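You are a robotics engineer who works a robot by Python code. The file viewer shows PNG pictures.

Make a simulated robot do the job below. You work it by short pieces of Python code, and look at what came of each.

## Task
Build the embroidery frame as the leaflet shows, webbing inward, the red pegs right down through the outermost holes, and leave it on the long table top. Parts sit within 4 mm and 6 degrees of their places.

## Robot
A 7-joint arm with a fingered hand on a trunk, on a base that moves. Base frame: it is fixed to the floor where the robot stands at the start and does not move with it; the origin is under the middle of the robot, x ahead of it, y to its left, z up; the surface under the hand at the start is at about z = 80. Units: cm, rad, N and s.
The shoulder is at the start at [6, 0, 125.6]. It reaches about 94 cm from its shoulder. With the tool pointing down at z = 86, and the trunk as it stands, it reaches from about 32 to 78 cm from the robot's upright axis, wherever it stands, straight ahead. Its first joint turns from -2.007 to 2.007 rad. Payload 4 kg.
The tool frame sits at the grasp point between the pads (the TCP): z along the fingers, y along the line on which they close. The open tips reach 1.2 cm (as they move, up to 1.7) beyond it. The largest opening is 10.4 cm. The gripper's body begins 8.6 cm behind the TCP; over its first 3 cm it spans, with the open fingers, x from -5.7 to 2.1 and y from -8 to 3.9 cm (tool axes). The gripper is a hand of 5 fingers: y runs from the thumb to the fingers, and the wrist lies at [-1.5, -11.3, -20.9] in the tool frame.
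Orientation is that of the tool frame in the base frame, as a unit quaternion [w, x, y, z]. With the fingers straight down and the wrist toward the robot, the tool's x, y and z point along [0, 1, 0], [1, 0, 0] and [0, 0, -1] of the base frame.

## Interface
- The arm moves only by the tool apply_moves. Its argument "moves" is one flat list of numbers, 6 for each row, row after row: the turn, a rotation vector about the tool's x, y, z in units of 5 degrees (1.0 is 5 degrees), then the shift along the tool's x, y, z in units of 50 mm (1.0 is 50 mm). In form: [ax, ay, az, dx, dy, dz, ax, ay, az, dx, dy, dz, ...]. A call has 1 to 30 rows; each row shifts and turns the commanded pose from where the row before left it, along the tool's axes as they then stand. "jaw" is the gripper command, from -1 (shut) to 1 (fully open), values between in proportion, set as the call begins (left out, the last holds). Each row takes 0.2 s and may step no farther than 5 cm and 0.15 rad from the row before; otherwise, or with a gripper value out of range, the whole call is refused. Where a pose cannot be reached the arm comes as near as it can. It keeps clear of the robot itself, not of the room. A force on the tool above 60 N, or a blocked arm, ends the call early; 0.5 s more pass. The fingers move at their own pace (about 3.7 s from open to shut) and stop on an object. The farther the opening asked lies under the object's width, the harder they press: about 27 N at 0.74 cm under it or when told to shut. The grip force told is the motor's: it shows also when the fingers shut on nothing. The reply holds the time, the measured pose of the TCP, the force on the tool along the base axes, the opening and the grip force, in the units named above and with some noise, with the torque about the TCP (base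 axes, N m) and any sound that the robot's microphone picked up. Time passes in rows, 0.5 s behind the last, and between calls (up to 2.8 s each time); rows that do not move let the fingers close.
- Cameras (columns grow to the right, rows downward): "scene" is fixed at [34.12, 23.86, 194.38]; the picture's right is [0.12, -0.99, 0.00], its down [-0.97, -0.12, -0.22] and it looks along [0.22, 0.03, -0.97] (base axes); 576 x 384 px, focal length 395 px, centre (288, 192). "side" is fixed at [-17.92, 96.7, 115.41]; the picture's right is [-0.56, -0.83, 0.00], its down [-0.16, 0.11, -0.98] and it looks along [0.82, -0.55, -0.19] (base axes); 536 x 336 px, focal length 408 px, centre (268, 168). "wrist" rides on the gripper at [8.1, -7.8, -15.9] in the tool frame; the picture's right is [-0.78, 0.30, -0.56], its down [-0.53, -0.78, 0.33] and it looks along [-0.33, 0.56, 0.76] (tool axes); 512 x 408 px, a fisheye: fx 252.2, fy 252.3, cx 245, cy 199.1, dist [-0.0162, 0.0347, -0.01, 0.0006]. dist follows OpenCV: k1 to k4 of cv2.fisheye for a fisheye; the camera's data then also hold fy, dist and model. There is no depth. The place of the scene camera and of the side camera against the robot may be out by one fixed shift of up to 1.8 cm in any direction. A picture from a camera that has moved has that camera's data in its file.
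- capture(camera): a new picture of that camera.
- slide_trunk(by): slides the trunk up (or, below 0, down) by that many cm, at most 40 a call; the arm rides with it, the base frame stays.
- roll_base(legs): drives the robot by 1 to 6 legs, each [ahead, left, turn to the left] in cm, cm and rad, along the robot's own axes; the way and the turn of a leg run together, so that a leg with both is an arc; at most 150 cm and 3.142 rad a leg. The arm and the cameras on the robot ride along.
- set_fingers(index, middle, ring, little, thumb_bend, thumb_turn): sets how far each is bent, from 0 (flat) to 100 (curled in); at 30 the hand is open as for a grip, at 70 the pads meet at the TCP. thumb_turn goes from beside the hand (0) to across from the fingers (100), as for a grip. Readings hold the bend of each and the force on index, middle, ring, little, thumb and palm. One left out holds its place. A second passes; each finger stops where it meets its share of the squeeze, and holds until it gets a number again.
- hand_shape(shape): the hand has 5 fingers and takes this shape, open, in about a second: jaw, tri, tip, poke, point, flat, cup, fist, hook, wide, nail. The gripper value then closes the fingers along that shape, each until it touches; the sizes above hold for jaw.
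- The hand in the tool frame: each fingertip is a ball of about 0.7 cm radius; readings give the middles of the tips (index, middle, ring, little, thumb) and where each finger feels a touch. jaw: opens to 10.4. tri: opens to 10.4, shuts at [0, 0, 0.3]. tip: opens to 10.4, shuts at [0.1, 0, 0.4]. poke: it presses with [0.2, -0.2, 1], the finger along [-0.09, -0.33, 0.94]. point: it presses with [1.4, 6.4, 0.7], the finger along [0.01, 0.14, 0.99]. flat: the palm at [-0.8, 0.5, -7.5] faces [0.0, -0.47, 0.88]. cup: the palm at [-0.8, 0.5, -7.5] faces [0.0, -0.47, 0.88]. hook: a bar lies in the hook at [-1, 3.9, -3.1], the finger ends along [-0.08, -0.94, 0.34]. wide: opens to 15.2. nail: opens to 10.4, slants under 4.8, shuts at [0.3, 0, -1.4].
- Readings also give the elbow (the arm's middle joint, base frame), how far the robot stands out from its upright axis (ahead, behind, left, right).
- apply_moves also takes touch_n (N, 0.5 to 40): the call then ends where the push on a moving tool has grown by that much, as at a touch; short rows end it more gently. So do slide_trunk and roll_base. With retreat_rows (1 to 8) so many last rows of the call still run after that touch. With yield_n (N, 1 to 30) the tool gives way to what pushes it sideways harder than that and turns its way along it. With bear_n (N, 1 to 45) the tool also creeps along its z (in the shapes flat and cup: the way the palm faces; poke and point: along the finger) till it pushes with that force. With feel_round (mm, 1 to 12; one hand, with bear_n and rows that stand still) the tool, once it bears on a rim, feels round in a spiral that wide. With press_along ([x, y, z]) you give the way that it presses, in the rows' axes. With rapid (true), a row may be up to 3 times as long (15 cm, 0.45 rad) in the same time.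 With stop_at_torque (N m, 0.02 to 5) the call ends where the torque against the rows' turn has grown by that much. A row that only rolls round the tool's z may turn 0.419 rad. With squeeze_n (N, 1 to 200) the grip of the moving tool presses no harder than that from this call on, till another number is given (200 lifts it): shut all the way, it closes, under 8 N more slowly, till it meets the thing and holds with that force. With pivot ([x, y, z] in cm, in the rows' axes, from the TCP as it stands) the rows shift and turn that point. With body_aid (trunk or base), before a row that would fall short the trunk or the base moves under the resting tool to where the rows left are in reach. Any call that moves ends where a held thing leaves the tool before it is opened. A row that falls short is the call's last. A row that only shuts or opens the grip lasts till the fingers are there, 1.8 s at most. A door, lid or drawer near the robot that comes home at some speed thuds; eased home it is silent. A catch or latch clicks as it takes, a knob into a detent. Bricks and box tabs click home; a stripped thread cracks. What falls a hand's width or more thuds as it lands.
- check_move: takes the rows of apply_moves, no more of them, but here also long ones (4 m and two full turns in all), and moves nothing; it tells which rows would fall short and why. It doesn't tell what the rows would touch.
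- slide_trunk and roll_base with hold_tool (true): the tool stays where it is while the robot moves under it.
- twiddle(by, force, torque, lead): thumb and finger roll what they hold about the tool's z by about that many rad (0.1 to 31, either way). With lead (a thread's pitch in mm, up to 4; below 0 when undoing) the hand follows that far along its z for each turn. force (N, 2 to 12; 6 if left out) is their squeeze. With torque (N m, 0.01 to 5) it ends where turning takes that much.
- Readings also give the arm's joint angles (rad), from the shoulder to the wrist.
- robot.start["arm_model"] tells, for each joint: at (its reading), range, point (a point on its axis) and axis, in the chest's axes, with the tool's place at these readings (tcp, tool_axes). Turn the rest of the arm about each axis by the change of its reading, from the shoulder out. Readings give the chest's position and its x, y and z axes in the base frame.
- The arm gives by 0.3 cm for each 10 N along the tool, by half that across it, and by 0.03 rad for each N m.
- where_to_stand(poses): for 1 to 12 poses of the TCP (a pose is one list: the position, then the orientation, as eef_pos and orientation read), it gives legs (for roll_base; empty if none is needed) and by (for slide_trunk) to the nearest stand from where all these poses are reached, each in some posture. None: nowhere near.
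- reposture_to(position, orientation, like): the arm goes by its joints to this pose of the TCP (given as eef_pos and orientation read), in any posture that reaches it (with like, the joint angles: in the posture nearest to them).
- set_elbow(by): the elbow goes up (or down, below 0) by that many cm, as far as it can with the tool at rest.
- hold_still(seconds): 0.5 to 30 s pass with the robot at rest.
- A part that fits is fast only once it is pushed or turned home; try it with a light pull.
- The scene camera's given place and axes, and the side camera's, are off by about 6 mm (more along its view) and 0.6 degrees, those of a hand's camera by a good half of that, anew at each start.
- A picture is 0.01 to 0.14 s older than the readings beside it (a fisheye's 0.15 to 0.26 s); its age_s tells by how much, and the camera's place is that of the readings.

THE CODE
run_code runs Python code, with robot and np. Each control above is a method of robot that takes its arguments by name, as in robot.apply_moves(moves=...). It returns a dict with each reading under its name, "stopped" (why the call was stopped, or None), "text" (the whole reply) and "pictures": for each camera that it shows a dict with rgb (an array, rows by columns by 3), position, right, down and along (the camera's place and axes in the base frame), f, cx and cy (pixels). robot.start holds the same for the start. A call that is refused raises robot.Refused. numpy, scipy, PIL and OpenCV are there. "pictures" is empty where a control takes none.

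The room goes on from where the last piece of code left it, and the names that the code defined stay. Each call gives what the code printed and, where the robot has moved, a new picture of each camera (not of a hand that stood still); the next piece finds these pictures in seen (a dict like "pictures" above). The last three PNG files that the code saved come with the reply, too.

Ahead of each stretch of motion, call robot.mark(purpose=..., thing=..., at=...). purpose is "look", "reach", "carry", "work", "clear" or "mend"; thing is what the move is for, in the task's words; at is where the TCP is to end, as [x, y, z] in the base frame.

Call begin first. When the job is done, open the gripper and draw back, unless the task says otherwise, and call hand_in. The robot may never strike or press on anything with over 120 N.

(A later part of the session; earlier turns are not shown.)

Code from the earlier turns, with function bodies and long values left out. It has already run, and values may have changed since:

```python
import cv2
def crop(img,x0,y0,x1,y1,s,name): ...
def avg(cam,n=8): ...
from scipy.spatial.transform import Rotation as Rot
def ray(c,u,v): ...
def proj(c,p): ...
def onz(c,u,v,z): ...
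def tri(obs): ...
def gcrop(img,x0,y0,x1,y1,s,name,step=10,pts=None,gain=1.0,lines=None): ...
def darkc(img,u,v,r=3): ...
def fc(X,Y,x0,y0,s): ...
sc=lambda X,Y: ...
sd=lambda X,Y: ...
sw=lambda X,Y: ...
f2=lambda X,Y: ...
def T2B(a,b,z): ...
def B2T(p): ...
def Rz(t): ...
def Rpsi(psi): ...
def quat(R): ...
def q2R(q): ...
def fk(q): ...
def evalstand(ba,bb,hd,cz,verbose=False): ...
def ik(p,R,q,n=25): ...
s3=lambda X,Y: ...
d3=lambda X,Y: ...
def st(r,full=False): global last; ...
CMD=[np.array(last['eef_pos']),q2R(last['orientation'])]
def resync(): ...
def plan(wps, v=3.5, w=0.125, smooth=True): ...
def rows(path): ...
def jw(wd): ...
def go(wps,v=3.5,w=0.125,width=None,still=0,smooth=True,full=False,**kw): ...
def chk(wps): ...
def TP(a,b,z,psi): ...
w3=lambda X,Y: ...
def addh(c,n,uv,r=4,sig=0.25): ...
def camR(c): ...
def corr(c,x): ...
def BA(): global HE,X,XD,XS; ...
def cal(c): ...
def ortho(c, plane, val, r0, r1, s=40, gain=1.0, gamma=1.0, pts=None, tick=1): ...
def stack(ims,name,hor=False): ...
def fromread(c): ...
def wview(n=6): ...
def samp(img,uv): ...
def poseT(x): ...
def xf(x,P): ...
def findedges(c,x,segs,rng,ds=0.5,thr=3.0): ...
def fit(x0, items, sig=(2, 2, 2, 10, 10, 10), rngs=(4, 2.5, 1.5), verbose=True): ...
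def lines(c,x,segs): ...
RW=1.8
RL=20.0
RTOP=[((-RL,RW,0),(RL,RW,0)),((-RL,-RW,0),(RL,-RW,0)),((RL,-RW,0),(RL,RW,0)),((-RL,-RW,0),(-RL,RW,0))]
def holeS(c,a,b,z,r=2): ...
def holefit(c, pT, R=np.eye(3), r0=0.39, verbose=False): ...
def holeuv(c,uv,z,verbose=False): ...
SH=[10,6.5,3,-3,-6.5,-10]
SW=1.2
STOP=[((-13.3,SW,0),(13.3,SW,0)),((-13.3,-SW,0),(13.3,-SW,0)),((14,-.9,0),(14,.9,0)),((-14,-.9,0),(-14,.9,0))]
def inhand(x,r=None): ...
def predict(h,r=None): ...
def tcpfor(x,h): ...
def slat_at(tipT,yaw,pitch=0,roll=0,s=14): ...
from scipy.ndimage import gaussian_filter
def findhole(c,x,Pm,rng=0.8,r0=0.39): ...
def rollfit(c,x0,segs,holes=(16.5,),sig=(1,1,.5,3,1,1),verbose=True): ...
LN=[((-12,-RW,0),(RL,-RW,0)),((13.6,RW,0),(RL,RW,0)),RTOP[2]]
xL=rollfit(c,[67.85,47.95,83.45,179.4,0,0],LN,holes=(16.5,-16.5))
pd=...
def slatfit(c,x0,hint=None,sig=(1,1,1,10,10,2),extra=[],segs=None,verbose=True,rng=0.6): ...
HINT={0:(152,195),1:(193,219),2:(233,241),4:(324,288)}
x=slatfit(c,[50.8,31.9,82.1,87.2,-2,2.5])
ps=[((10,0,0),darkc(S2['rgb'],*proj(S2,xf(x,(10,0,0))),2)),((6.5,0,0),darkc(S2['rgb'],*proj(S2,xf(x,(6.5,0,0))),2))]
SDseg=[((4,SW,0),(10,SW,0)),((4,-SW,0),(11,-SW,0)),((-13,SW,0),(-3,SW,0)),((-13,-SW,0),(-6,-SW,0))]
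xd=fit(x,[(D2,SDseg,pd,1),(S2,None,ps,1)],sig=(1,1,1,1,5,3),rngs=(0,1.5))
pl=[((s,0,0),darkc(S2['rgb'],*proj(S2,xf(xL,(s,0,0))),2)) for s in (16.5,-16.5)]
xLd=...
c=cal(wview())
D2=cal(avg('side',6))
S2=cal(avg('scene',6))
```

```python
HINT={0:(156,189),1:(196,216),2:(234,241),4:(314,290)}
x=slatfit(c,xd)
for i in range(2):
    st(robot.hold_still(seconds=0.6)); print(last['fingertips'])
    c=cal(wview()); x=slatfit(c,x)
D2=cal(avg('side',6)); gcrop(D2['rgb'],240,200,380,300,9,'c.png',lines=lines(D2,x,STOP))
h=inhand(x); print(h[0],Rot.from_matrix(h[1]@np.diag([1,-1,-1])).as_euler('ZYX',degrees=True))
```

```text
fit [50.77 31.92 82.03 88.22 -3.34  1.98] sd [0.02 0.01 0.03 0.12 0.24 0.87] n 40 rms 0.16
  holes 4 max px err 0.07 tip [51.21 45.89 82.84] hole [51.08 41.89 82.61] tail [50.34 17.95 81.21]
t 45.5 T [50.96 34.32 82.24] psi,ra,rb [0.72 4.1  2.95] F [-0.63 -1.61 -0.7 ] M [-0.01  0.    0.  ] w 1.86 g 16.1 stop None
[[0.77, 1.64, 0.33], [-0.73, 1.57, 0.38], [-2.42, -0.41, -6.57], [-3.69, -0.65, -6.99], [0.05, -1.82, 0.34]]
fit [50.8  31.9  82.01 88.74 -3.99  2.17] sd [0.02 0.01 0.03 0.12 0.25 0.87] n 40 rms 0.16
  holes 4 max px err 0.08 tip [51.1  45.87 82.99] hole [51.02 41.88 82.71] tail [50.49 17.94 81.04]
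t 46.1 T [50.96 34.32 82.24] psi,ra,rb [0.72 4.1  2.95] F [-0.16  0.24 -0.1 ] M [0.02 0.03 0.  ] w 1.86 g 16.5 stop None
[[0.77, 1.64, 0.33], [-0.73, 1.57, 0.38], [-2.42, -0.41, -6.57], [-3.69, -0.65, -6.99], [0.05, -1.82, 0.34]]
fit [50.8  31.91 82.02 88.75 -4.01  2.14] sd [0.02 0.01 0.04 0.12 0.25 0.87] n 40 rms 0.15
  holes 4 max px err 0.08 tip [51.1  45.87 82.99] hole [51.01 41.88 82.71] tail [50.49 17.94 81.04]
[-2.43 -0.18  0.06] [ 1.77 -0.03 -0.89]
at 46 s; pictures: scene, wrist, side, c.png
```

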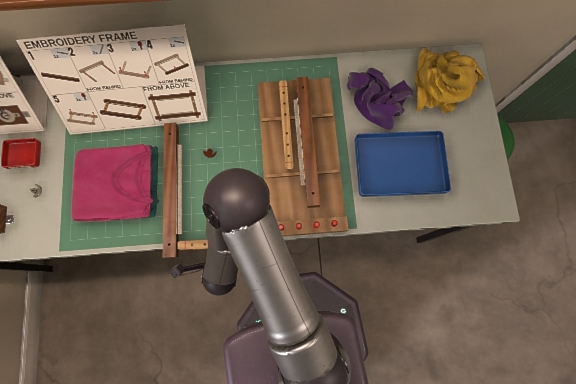

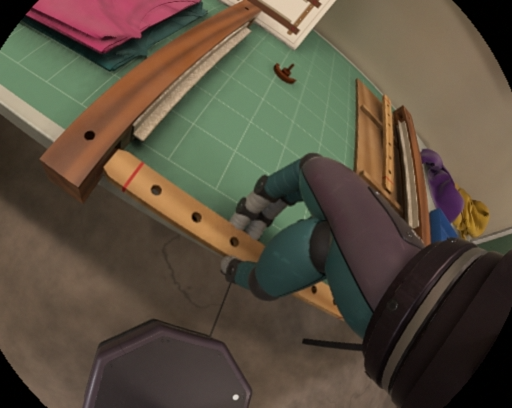

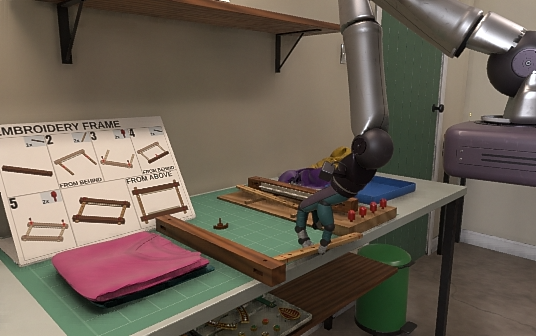

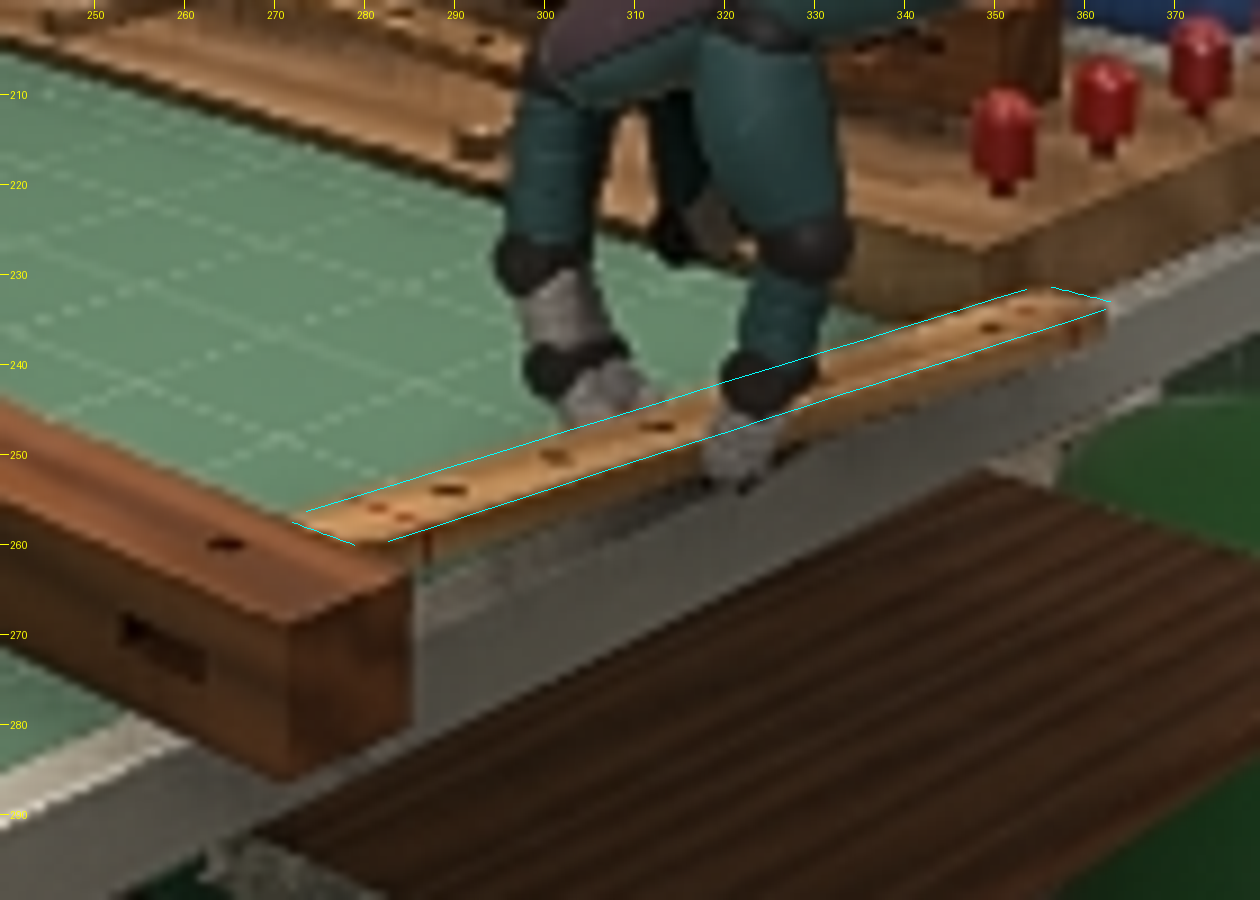

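```python
def delta(x,xt):
    p,R=poseT(x); pt,Rt=poseT(xt); dR=Rt@R.T; return pt+dR@(CMD[0]-p),dR@CMD[1]
def rel(x,xL,s=16.5,k=10):
    p,R=poseT(xL); ps,Rs=poseT(x); print('  in roller frame: tip',R.T@(xf(x,(14,0,0))-p)-[s,0,0],'hole',R.T@(xf(x,(k,0,0))-p)-[s,0,0],'ang',Rot.from_matrix(Rz(np.pi/2)@R.T@Rs).as_euler('ZYX',degrees=True))
robot.mark(purpose='work',thing='first slat',at=list(T2B(51.3,40.6,82.2)))
go([delta(x,slat_at([51.47,46.1,82.05],87.6))],v=0.3,w=0.025,still=1)
c=cal(wview()); x=slatfit(c,predict(h)); h=inhand(x); xL=rollfit(c,xL,LN,holes=(16.5,)); rel(x,xL)
gcrop(c['rgb'],20,80,380,340,4,'a.png',20,lines=lines(c,x,STOP)+lines(c,xL,RTOP))
D2=cal(avg('side',6)); gcrop(D2['rgb'],240,200,380,300,9,'c.png',lines=lines(D2,x,STOP)+lines(D2,xL,RTOP))
```

```text
t 47.3 T [51.06 34.49 82.06] psi,ra,rb [-0.69  0.48  0.68] F [-0.9   0.08 -0.8 ] M [-0.01  0.   -0.04] w 1.86 g 15.5 stop None
   err [-0.16 -0.06  0.04] [0.14 0.23 0.19]
weak hole 4 0.45569766
fit [50.88 32.   81.85 88.08 -2.79 -0.28] sd [0.03 0.02 0.06 0.5  1.02 1.06] n 38 rms 0.17
  holes 3 max px err 0.05 tip [51.35 45.98 82.53] hole [51.22 41.99 82.34] tail [50.41 18.03 81.17]
fit [ 67.93  47.99  83.18 179.23   0.08   0.64] sd [0.03 0.09 0.17 0.32 0.64 0.76] n 91 rms 0.23
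  err [np.float64(0.05)] holes [51.44 48.21 83.15] [84.43 47.77 83.2 ]
  in roller frame: tip [ 0.06  2.22 -0.65] hole [ 0.14  6.22 -0.89] ang [-1.16 -3.43 -0.18]
at 47 s; pictures: scene, wrist, side, a.png, c.png
```

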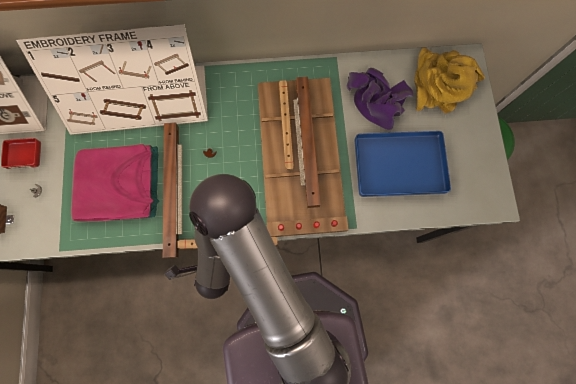

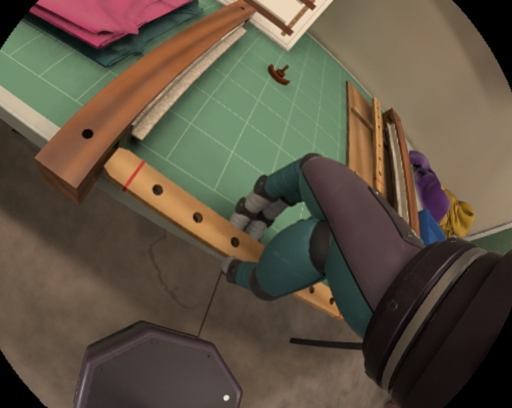

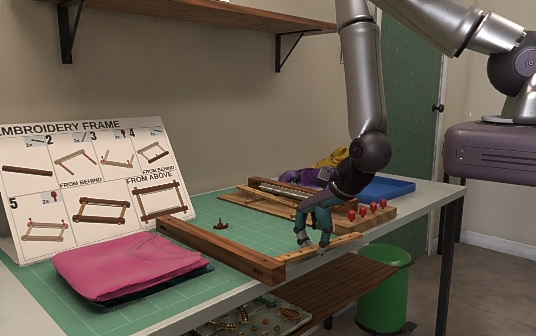

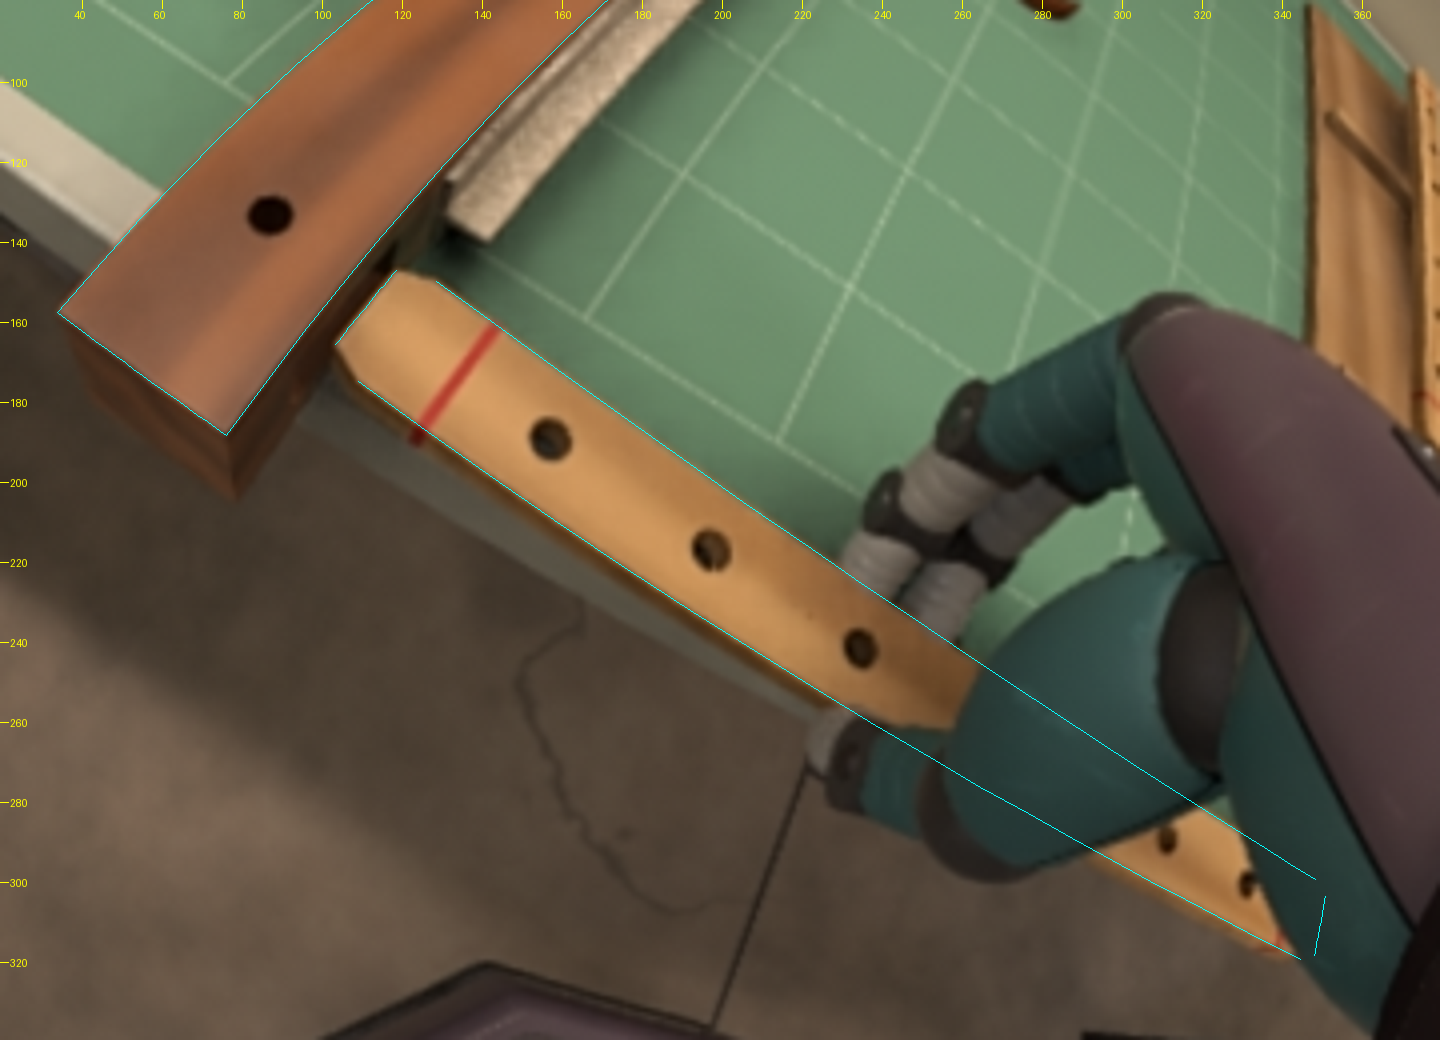

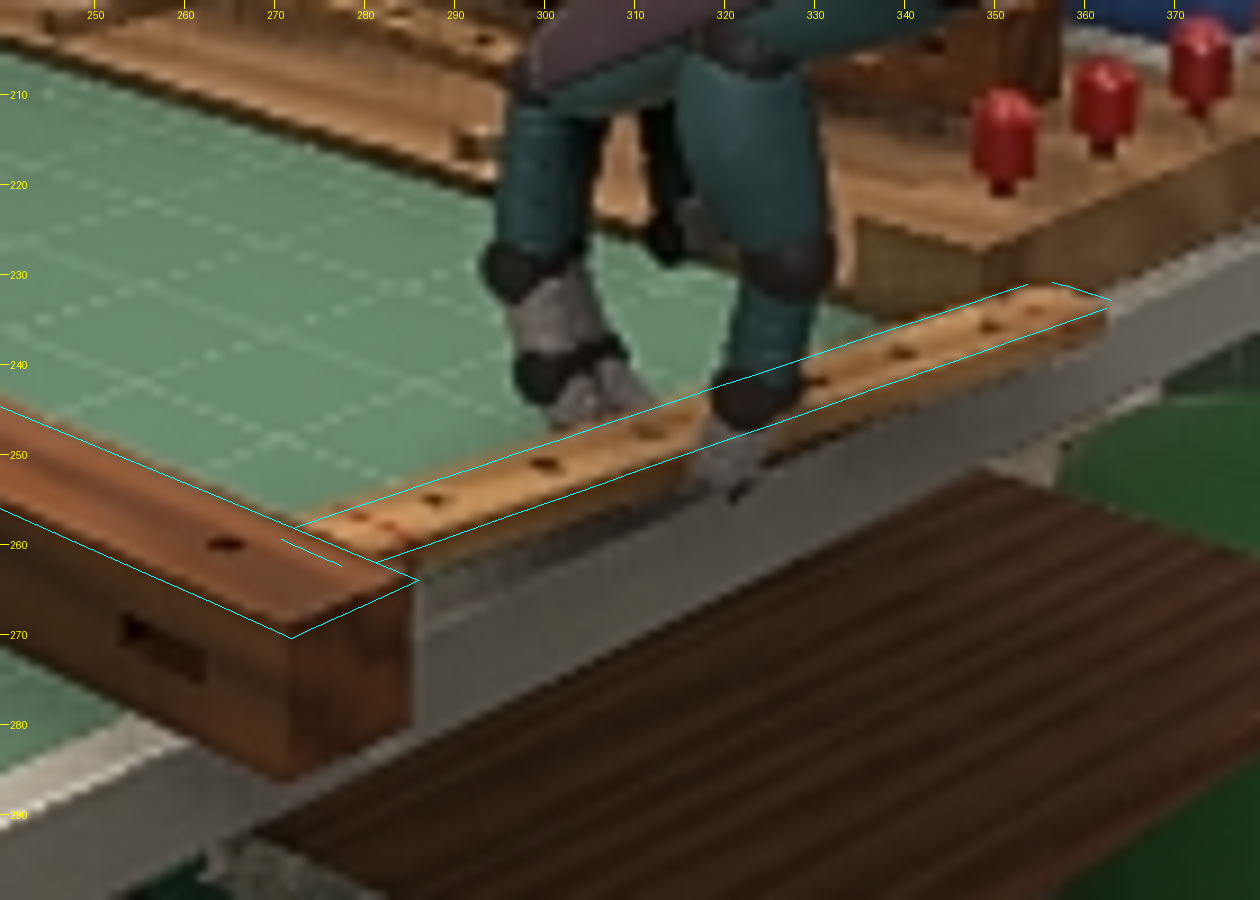

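```python
tip=B2T(xf(x,(14,0,0)))
go([delta(x,slat_at(tip+[0.1,0.1,0],x[3]-1.3,x[4],x[5]))],v=0.2,w=0.012,still=2)
HINT={0:(156,191),1:(196,217),2:(234,241),4:(315,288)}
c=cal(wview()); x=slatfit(c,predict(h)); h=inhand(x); xL=rollfit(c,np.r_[xL[:2],83.27,xL[3],0,0],LN,holes=(16.5,),sig=(1,1,.1,3,.3,.3)); rel(x,xL)
gcrop(c['rgb'],20,80,380,340,4,'a.png',20,lines=lines(c,x,STOP)+lines(c,xL,RTOP))
D2=cal(avg('side',6)); gcrop(D2['rgb'],240,200,380,300,9,'c.png',lines=lines(D2,x,STOP)+lines(D2,xL,RTOP))
```

```text
t 48.4 T [50.9  34.66 82.06] psi,ra,rb [-1.74  0.41  0.77] F [ 0.04 -0.82 -0.3 ] M [-0.03 -0.04 -0.04] w 1.85 g 15.6 stop None
   err [-0.17  0.01  0.04] [0.06 0.33 0.44]
weak hole 4 0.47914016
fit [50.74 32.16 81.93 88.59 -0.91 -0.31] sd [0.03 0.02 0.07 0.52 1.12 1.14] n 38 rms 0.26
  holes 3 max px err 0.14 tip [51.08 46.15 82.16] hole [50.98 42.15 82.09] tail [50.39 18.16 81.71]
fit [ 67.87  48.    83.24 179.24   0.03   0.02] sd [0.02 0.04 0.07 0.12 0.24 0.29] n 91 rms 0.26
  err [np.float64(0.03)] holes [51.37 48.22 83.23] [84.36 47.78 83.25]
  in roller frame: tip [ 0.26  2.07 -1.08] hole [ 0.31  6.07 -1.14] ang [-0.65 -0.93 -0.27]
at 48 s; pictures: scene, wrist, side, a.png, c.png
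```

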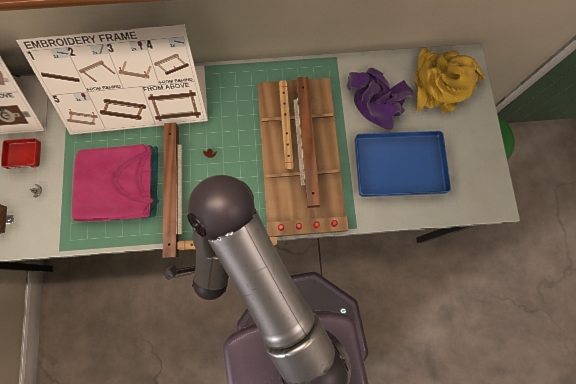

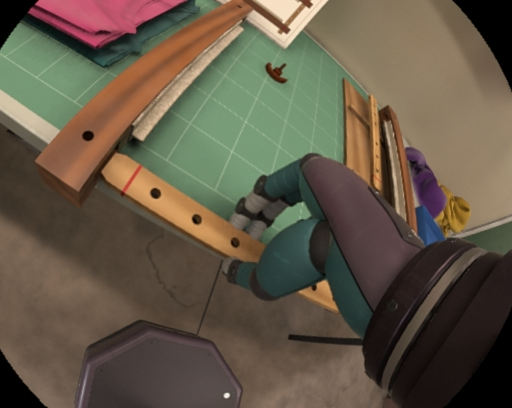

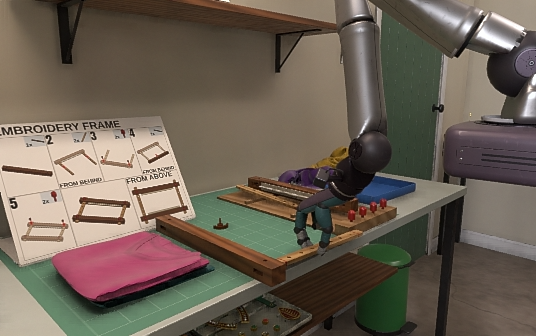

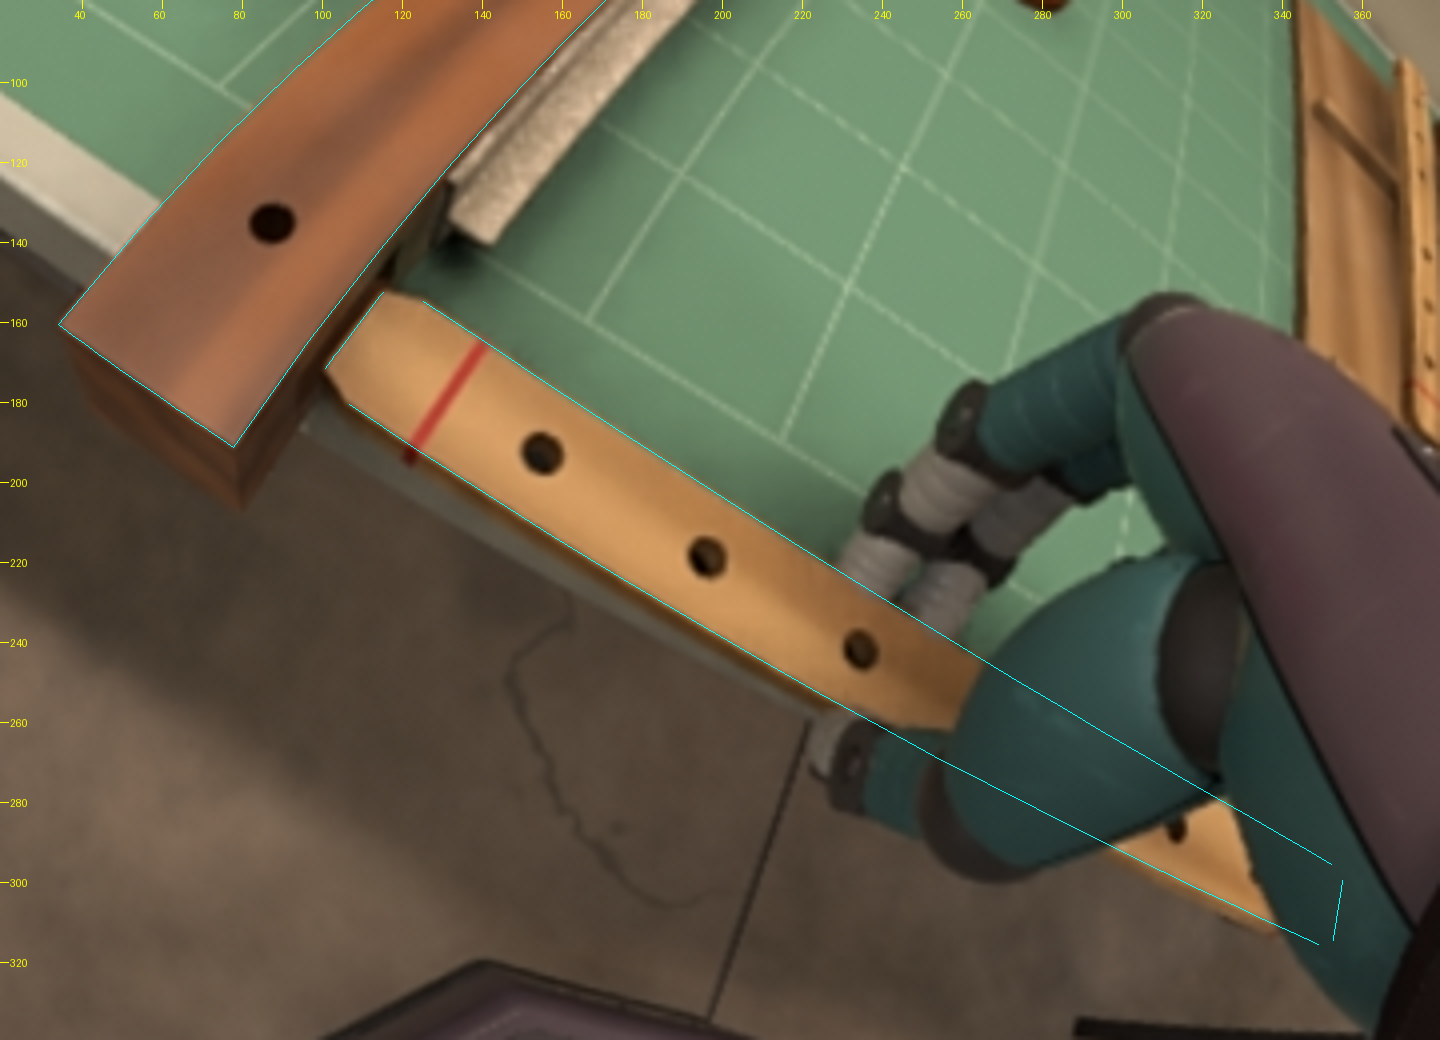

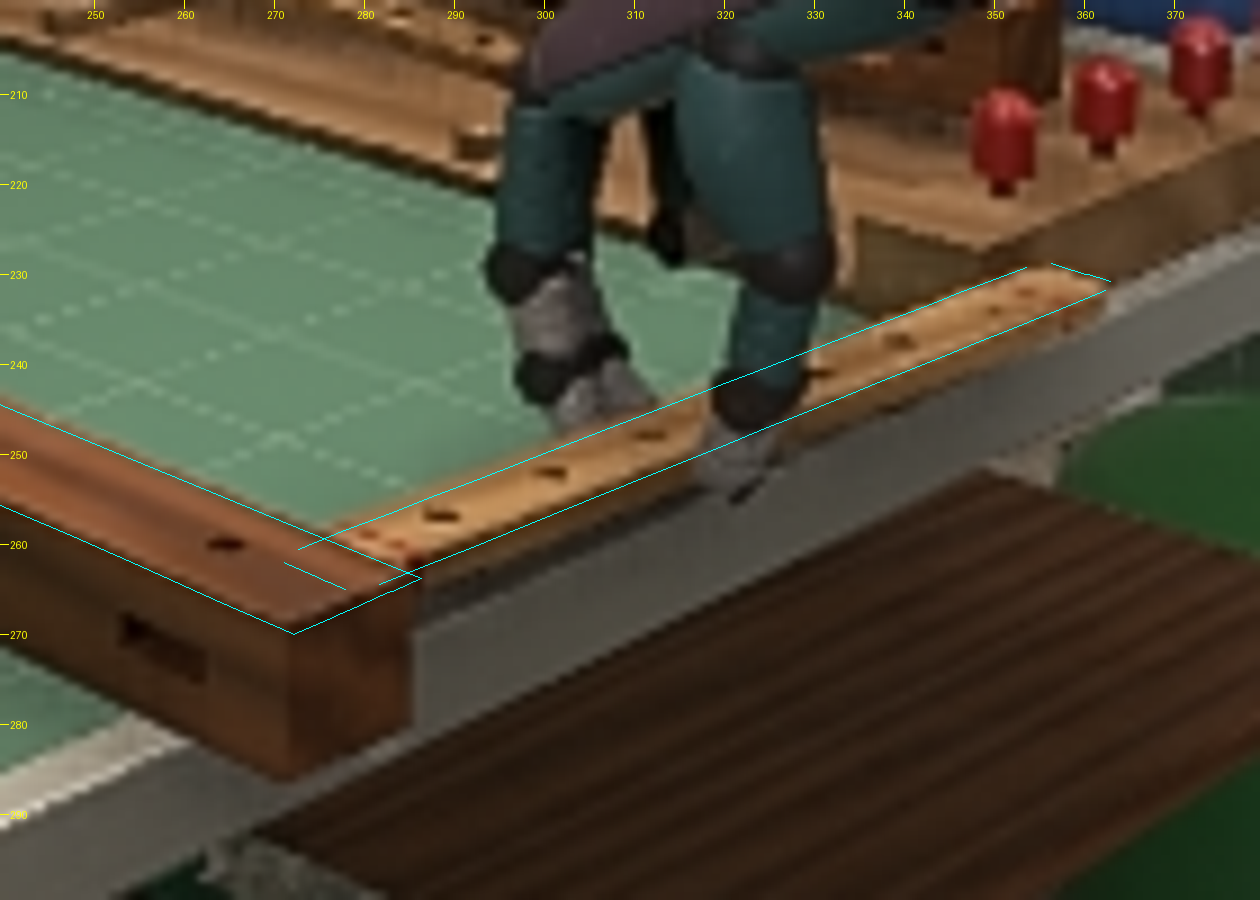

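```python
def findhole(c,x,Pm,rng=0.8,r0=0.39):
    p,R=poseT(x); P=xf(x,Pm); g=np.arange(-1.6,1.601,0.04); U,V=np.meshgrid(g,g)
    im=samp(c['rgb'],proj(c,P+U[...,None]*R[:,0]+V[...,None]*R[:,1]))[...,0].astype(np.float32)
    k=np.arange(-0.56,0.561,0.04); t=gaussian_filter((np.hypot(*np.meshgrid(k,k))>r0).astype(np.float32),1.5)
    m=cv2.matchTemplate(im,t,cv2.TM_CCOEFF_NORMED); o=(np.arange(m.shape[0])-(m.shape[0]-1)/2)*0.04
    m=m*(np.hypot(*np.meshgrid(o,o))<=rng); j,i=np.unravel_index(m.argmax(),m.shape)
    return holefit(c,B2T(P+o[i]*R[:,0]+o[j]*R[:,1]),R),m.max()+0.1
def shift(da,db,dz): return (CMD[0]+T2B(da,db,dz),CMD[1])
def look(segs=None,s=16.5):
    global c,x,h,xL,D2
    c=cal(wview()); x=slatfit(c,predict(h),segs=segs); h=inhand(x); xL=rollfit(c,np.r_[xL[:2],83.27,xL[3],0,0],LN,holes=(s,),sig=(1,1,.1,3,.3,.3)); rel(x,xL,s)
    gcrop(c['rgb'],20,80,380,340,4,'a.png',20,lines=lines(c,x,STOP)+lines(c,xL,RTOP))
go([shift(0.2,0.6,0),shift(0.3,3.0,0.05)],v=0.35,still=1)
look(segs=[((5,SW,0),(9.5,SW,0)),((5,-SW,0),(9.5,-SW,0))])
```

```text
t 50.8 T [51.25 37.59 82.17] psi,ra,rb [-2.31  0.35  0.86] F [-0.08  0.12  0.  ] M [-0.02  0.    0.  ] w 1.85 g 16.0 stop None
   err [-0.12 -0.07  0.1 ] [-0.01  0.42 -0.13]
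fit [51.05 35.12 82.1  88.28  0.08 -0.37] sd [0.02 0.01 0.04 0.13 0.24 1.03] n 32 rms 0.18
  holes 4 max px err 0.06 tip [51.47 49.11 82.08] hole [51.35 45.12 82.09] tail [50.63 21.13 82.12]
fit [ 67.89  47.94  83.33 179.06  -0.09   0.02] sd [0.02 0.03 0.08 0.09 0.28 0.3 ] n 91 rms 0.43
  err [np.float64(0.1)] holes [51.4  48.21 83.35] [84.39 47.67 83.3 ]
  in roller frame: tip [-0.06 -0.9  -1.27] hole [-0.    3.1  -1.27] ang [-0.77  0.06 -0.46]
at 51 s; pictures: scene, wrist, side, a.png
```

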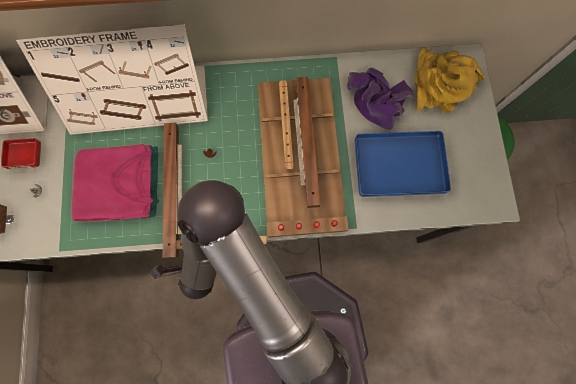

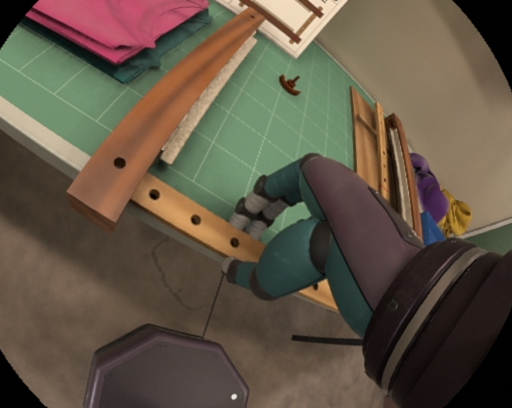

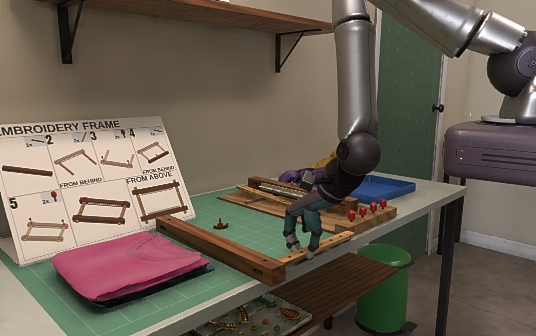

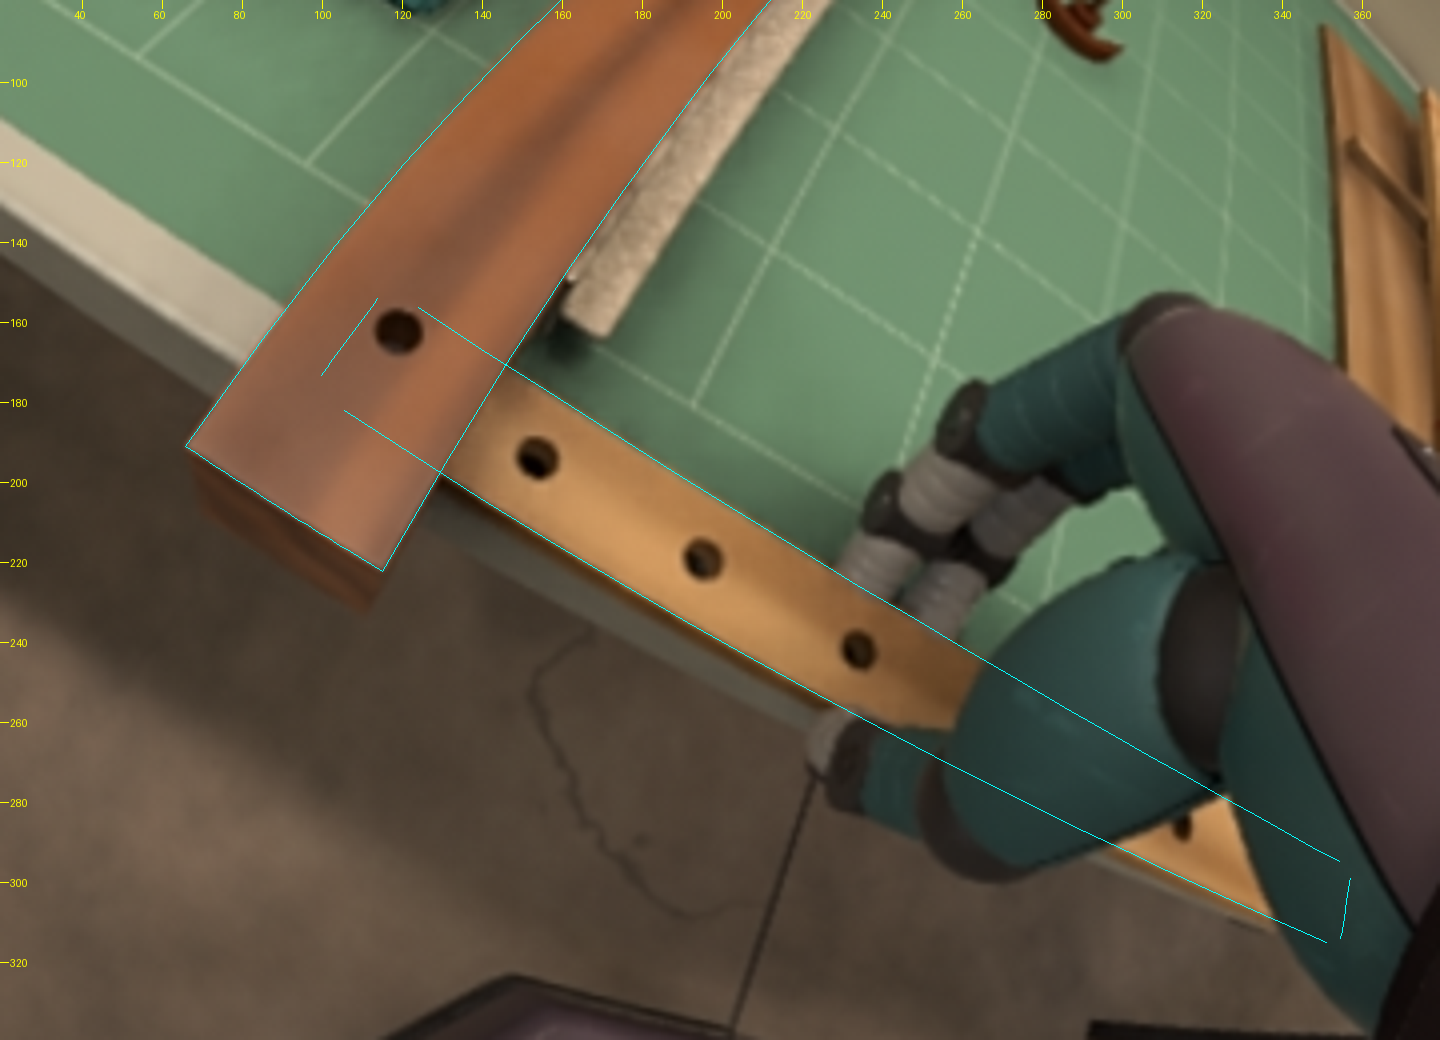

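```python
go([shift(0.17,3.08,0)],v=0.45,still=1)
HINT.pop(0)
look(segs=[((4.5,SW,0),(7.5,SW,0)),((4.5,-SW,0),(7.5,-SW,0))])
ortho(c,'z',82.05,(46,57),(41,54),80,1.2).save('b.png')
```

```text
t 52.8 T [51.23 40.64 82.2 ] psi,ra,rb [-2.31  0.35  0.86] F [-0.22 -0.06 -0.8 ] M [-0.02 -0.05  0.02] w 1.85 g 15.9 stop None
   err [-0.3  -0.1   0.13] [-0.01  0.42 -0.13]
weak hole 4 0.5911596
fit [50.98 38.2  82.22 88.04  0.19  0.05] sd [0.05 0.08 0.1  1.22 2.63 2.02] n 22 rms 0.32
  holes 2 max px err 0.15 tip [51.46 52.2  82.18] hole [51.32 48.2  82.19] tail [50.5  24.21 82.27]
Traceback (most recent call last):
  File "code32", line 4, in <module>
    look(segs=[((4.5,SW,0),(7.5,SW,0)),((4.5,-SW,0),(7.5,-SW,0))])
    ~~~~^^^^^^^^^^^^^^^^^^^^^^^^^^^^^^^^^^^^^^^^^^^^^^^^^^^^^^^^^^
  File "code31", line 12, in look
    c=cal(wview()); x=slatfit(c,predict(h),segs=segs); h=inhand(x); xL=rollfit(c,np.r_[xL[:2],83.27,xL[3],0,0],LN,holes=(s,),sig=(1,1,.1,3,.3,.3)); rel(x,xL,s)
                      ~~~~~~~^^^^^^^^^^^^^^^^^^^^^^^^
  File "code25", line 17, in slatfit
    assert e<0.9 and len(pts)>=3
           ^^^^^^^^^^^^^^^^^^^^^
AssertionError
at 53 s; pictures: scene, wrist, side
```

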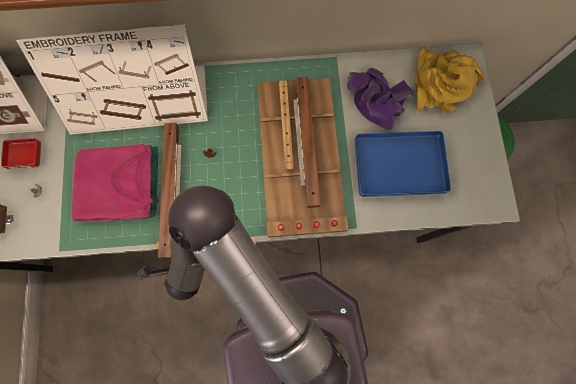

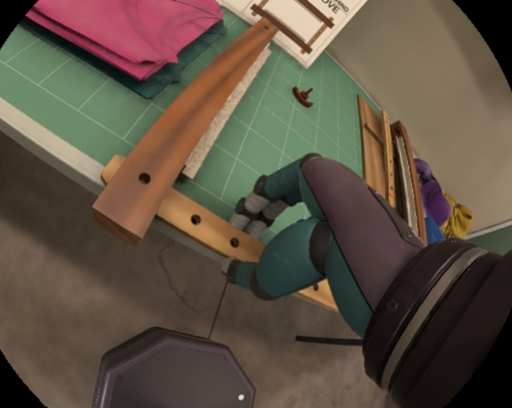

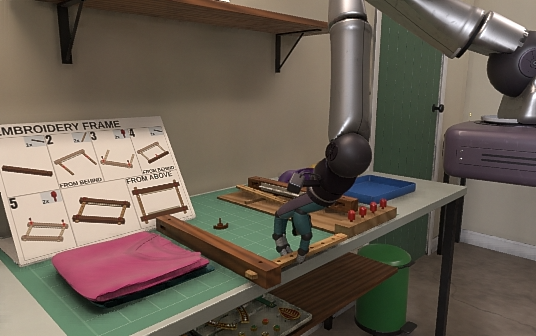

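```python
def slatfit(c,x0,hint=None,sig=(1,1,1,10,10,2),extra=[],segs=None,verbose=True,rng=0.6):
    hint=HINT if hint is None else hint
    x=np.array(x0,float)
    if segs is None: segs=[((5,SW,0),(11.5,SW,0)),((5,-SW,0),(11.5,-SW,0))]
    x=fit(x,[(c,None,[((SH[i],0,0),np.array(uv,float)) for i,uv in hint.items()],.3)],sig=(1,1,1,5,5,1),rngs=(0,),verbose=False)
    pts=[]
    for i in list(hint):
        uv,q=findhole(c,x,(SH[i],0,0),rng)
        if q>0.5: pts.append(((SH[i],0,0),uv)); hint[i]=uv
        else: print('weak hole',i,q)
    x=fit(x,[(c,None,pts,1)],sig=(1,1,1,5,5,1),rngs=(0,),verbose=False)
    x=fit(x,[(c,segs,pts,1.5)]+extra,sig=sig,rngs=(2,1.5),verbose=verbose)
    e=max(np.linalg.norm(proj(c,xf(x,P))-uv) for P,uv in pts); print('  holes',len(pts),'max px err',round(e,2),'tip',B2T(xf(x,(14,0,0))),'hole',B2T(xf(x,(10,0,0))),'tail',B2T(xf(x,(-14,0,0))))
    assert e<0.9 and len(pts)>=3
    return x
IN=[((4.5,SW,0),(7.5,SW,0)),((4.5,-SW,0),(7.5,-SW,0))]
x=slatfit(c,predict(h),segs=IN); h=inhand(x)
def Lfrom(n_,f_): return np.r_[(n_+f_)/2,180+np.degrees(np.arctan2(*(f_-n_)[[1,0]])),0,0]
xL=Lfrom(B2T(onz(c,145,178,83.27)),B2T(onz(c,266,27,83.27))); print(xL)
xL=rollfit(c,xL,LN,holes=(16.5,),sig=(1,1,.1,3,.3,.3)); rel(x,xL)
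gcrop(c['rgb'],20,80,380,340,4,'a.png',20,lines=lines(c,x,STOP)+lines(c,xL,RTOP))
ortho(c,'z',82.1,(46,57),(41,54),80,1.2).save('b.png')
```

```text
fit [50.97 38.21 82.23 88.09 -0.05  0.17] sd [0.04 0.05 0.1  0.23 0.49 1.43] n 24 rms 0.3
  holes 3 max px err 0.13 tip [51.44 52.21 82.24] hole [51.3  48.21 82.24] tail [50.5  24.22 82.22]
[ 67.84  48.61  83.27 177.75   0.     0.  ]
fit [ 67.88  48.59  83.31 177.55  -0.06   0.01] sd [0.02 0.02 0.08 0.06 0.26 0.3 ] n 89 rms 0.26
  err [np.float64(0.08)] holes [51.39 49.29 83.33] [84.36 47.88 83.3 ]
  in roller frame: tip [ 0.08 -2.91 -1.09] hole [ 0.04  1.09 -1.1 ] ang [ 0.54 -0.06  0.1 ]
at 53 s; pictures: a.png, b.png
```

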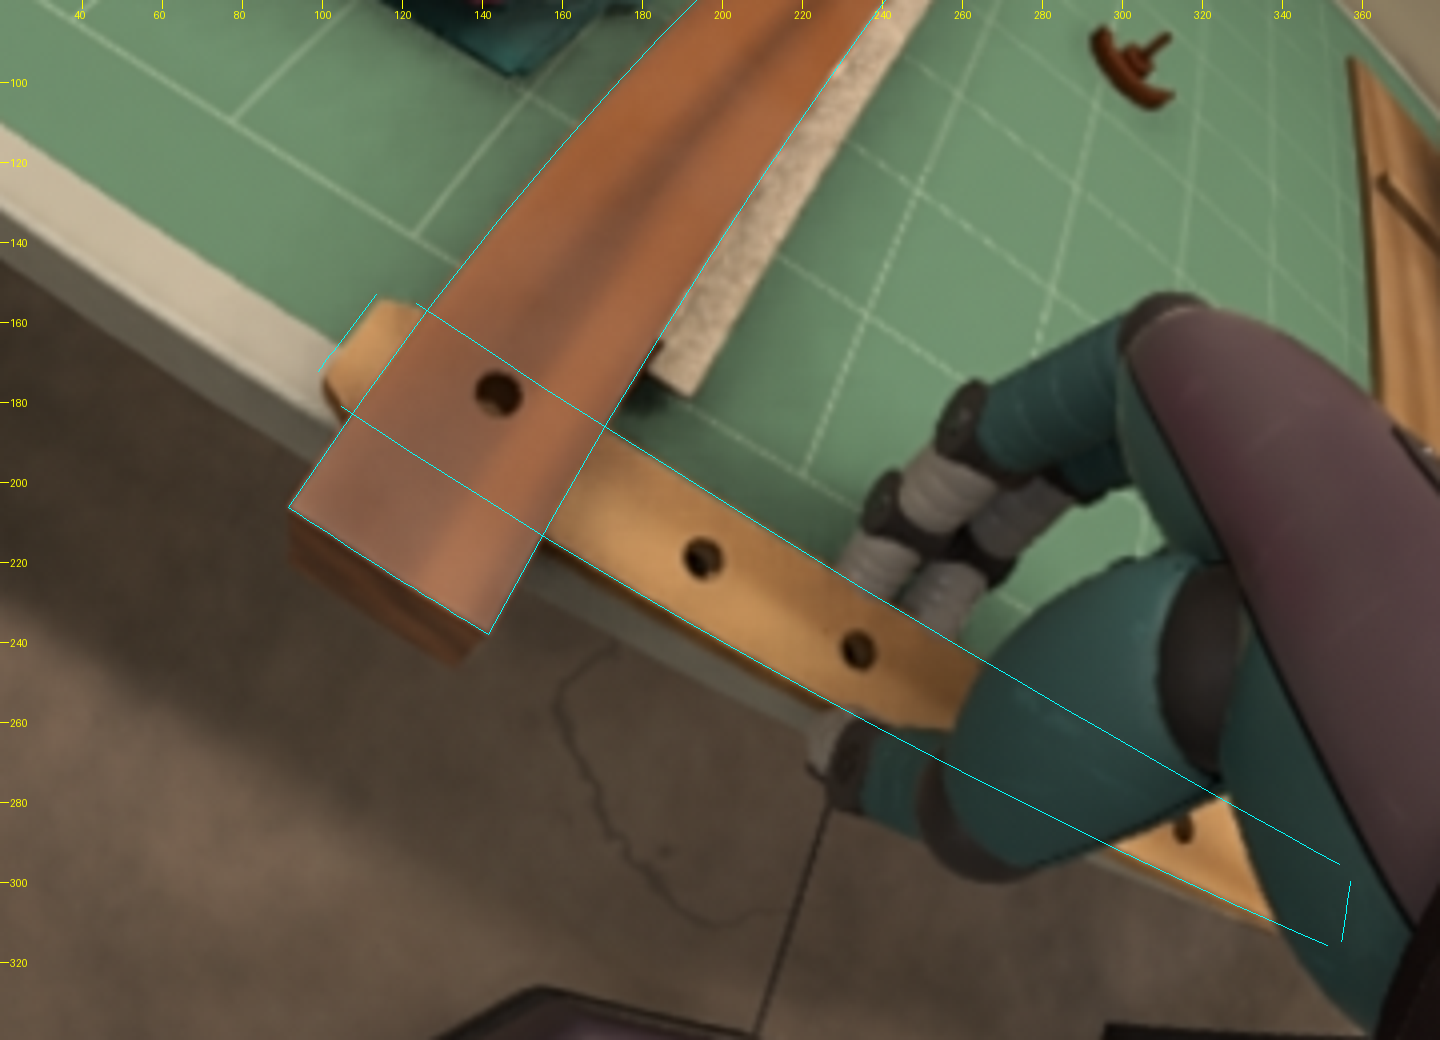

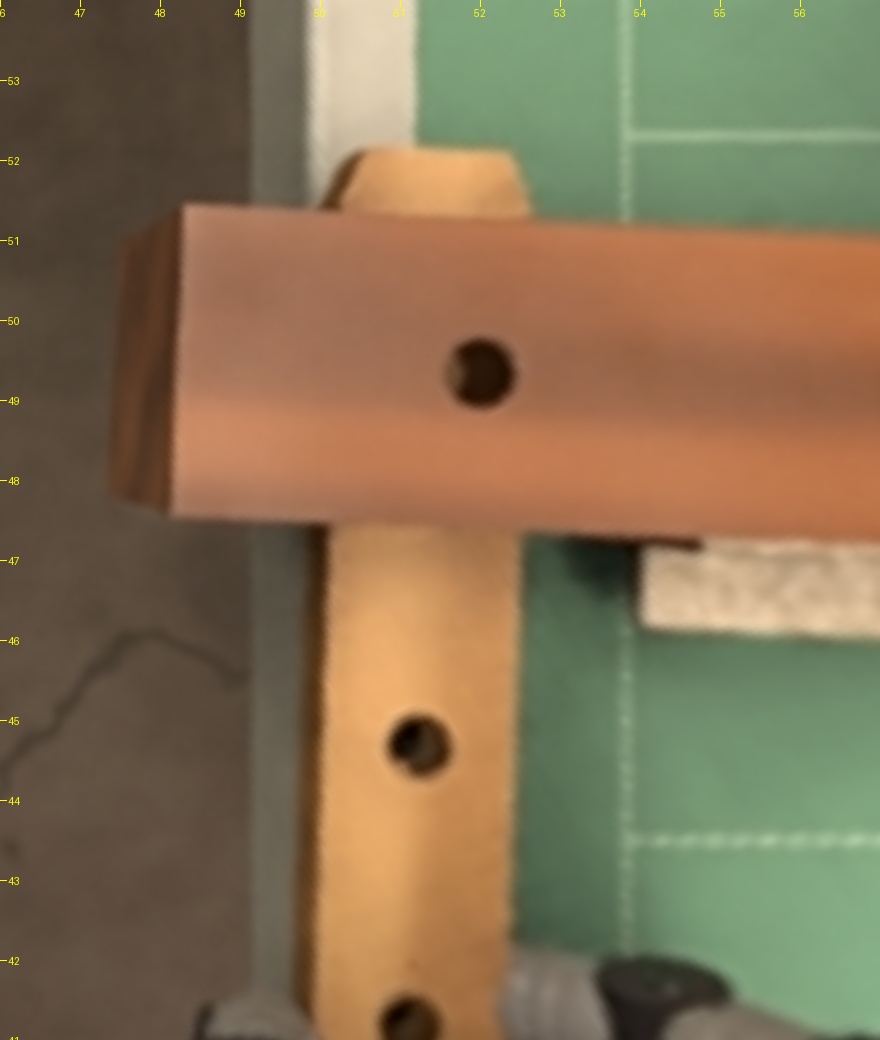

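```python
r=st(robot.hold_still(seconds=2)); print([ (k,v) for k,v in r.items() if 'mean' in k], B2T(r['mean force']) if 'mean force' in r else '')
xt=slat_at(B2T(xf(x,(10,0,0)))+[0.06,0.5,-0.08],87.4,0,0,s=10)
go([delta(x,xt)],v=0.12,w=0.004,still=1)
look(segs=IN)
```

```text
t 54.8 T [51.24 40.66 82.21] psi,ra,rb [-2.32  0.17  0.71] F [ 0.18  0.37 -1.1 ] M [ 0.04 -0.03  0.02] w 1.85 g 16.4 stop None
[('mean force', [0.08, -0.12, -0.6])] [ 0.05 -0.13 -0.6 ]
t 56.3 T [51.35 41.16 82.03] psi,ra,rb [-2.8   0.35  0.85] F [-0.65  0.33 -0.1 ] M [-0.01 -0.01  0.  ] w 1.78 g 16.6 stop None
   err [-0.16 -0.07  0.03] [0.05 0.58 0.07]
fit [51.09 38.69 81.97 87.53 -0.09 -0.04] sd [0.04 0.05 0.09 0.23 0.47 1.35] n 24 rms 0.24
  holes 3 max px err 0.07 tip [51.7  52.67 81.99] hole [51.52 48.68 81.98] tail [50.49 24.7  81.95]
fit [ 67.99  48.55  83.27 176.84   0.01   0.02] sd [0.02 0.01 0.07 0.05 0.24 0.3 ] n 90 rms 0.41
  err [np.float64(0.12)] holes [51.52 49.46 83.27] [84.47 47.64 83.27]
  in roller frame: tip [-0.   -3.22 -1.27] hole [-0.05  0.78 -1.28] ang [ 0.69 -0.11 -0.03]
at 56 s; pictures: scene, wrist, side, a.png
```

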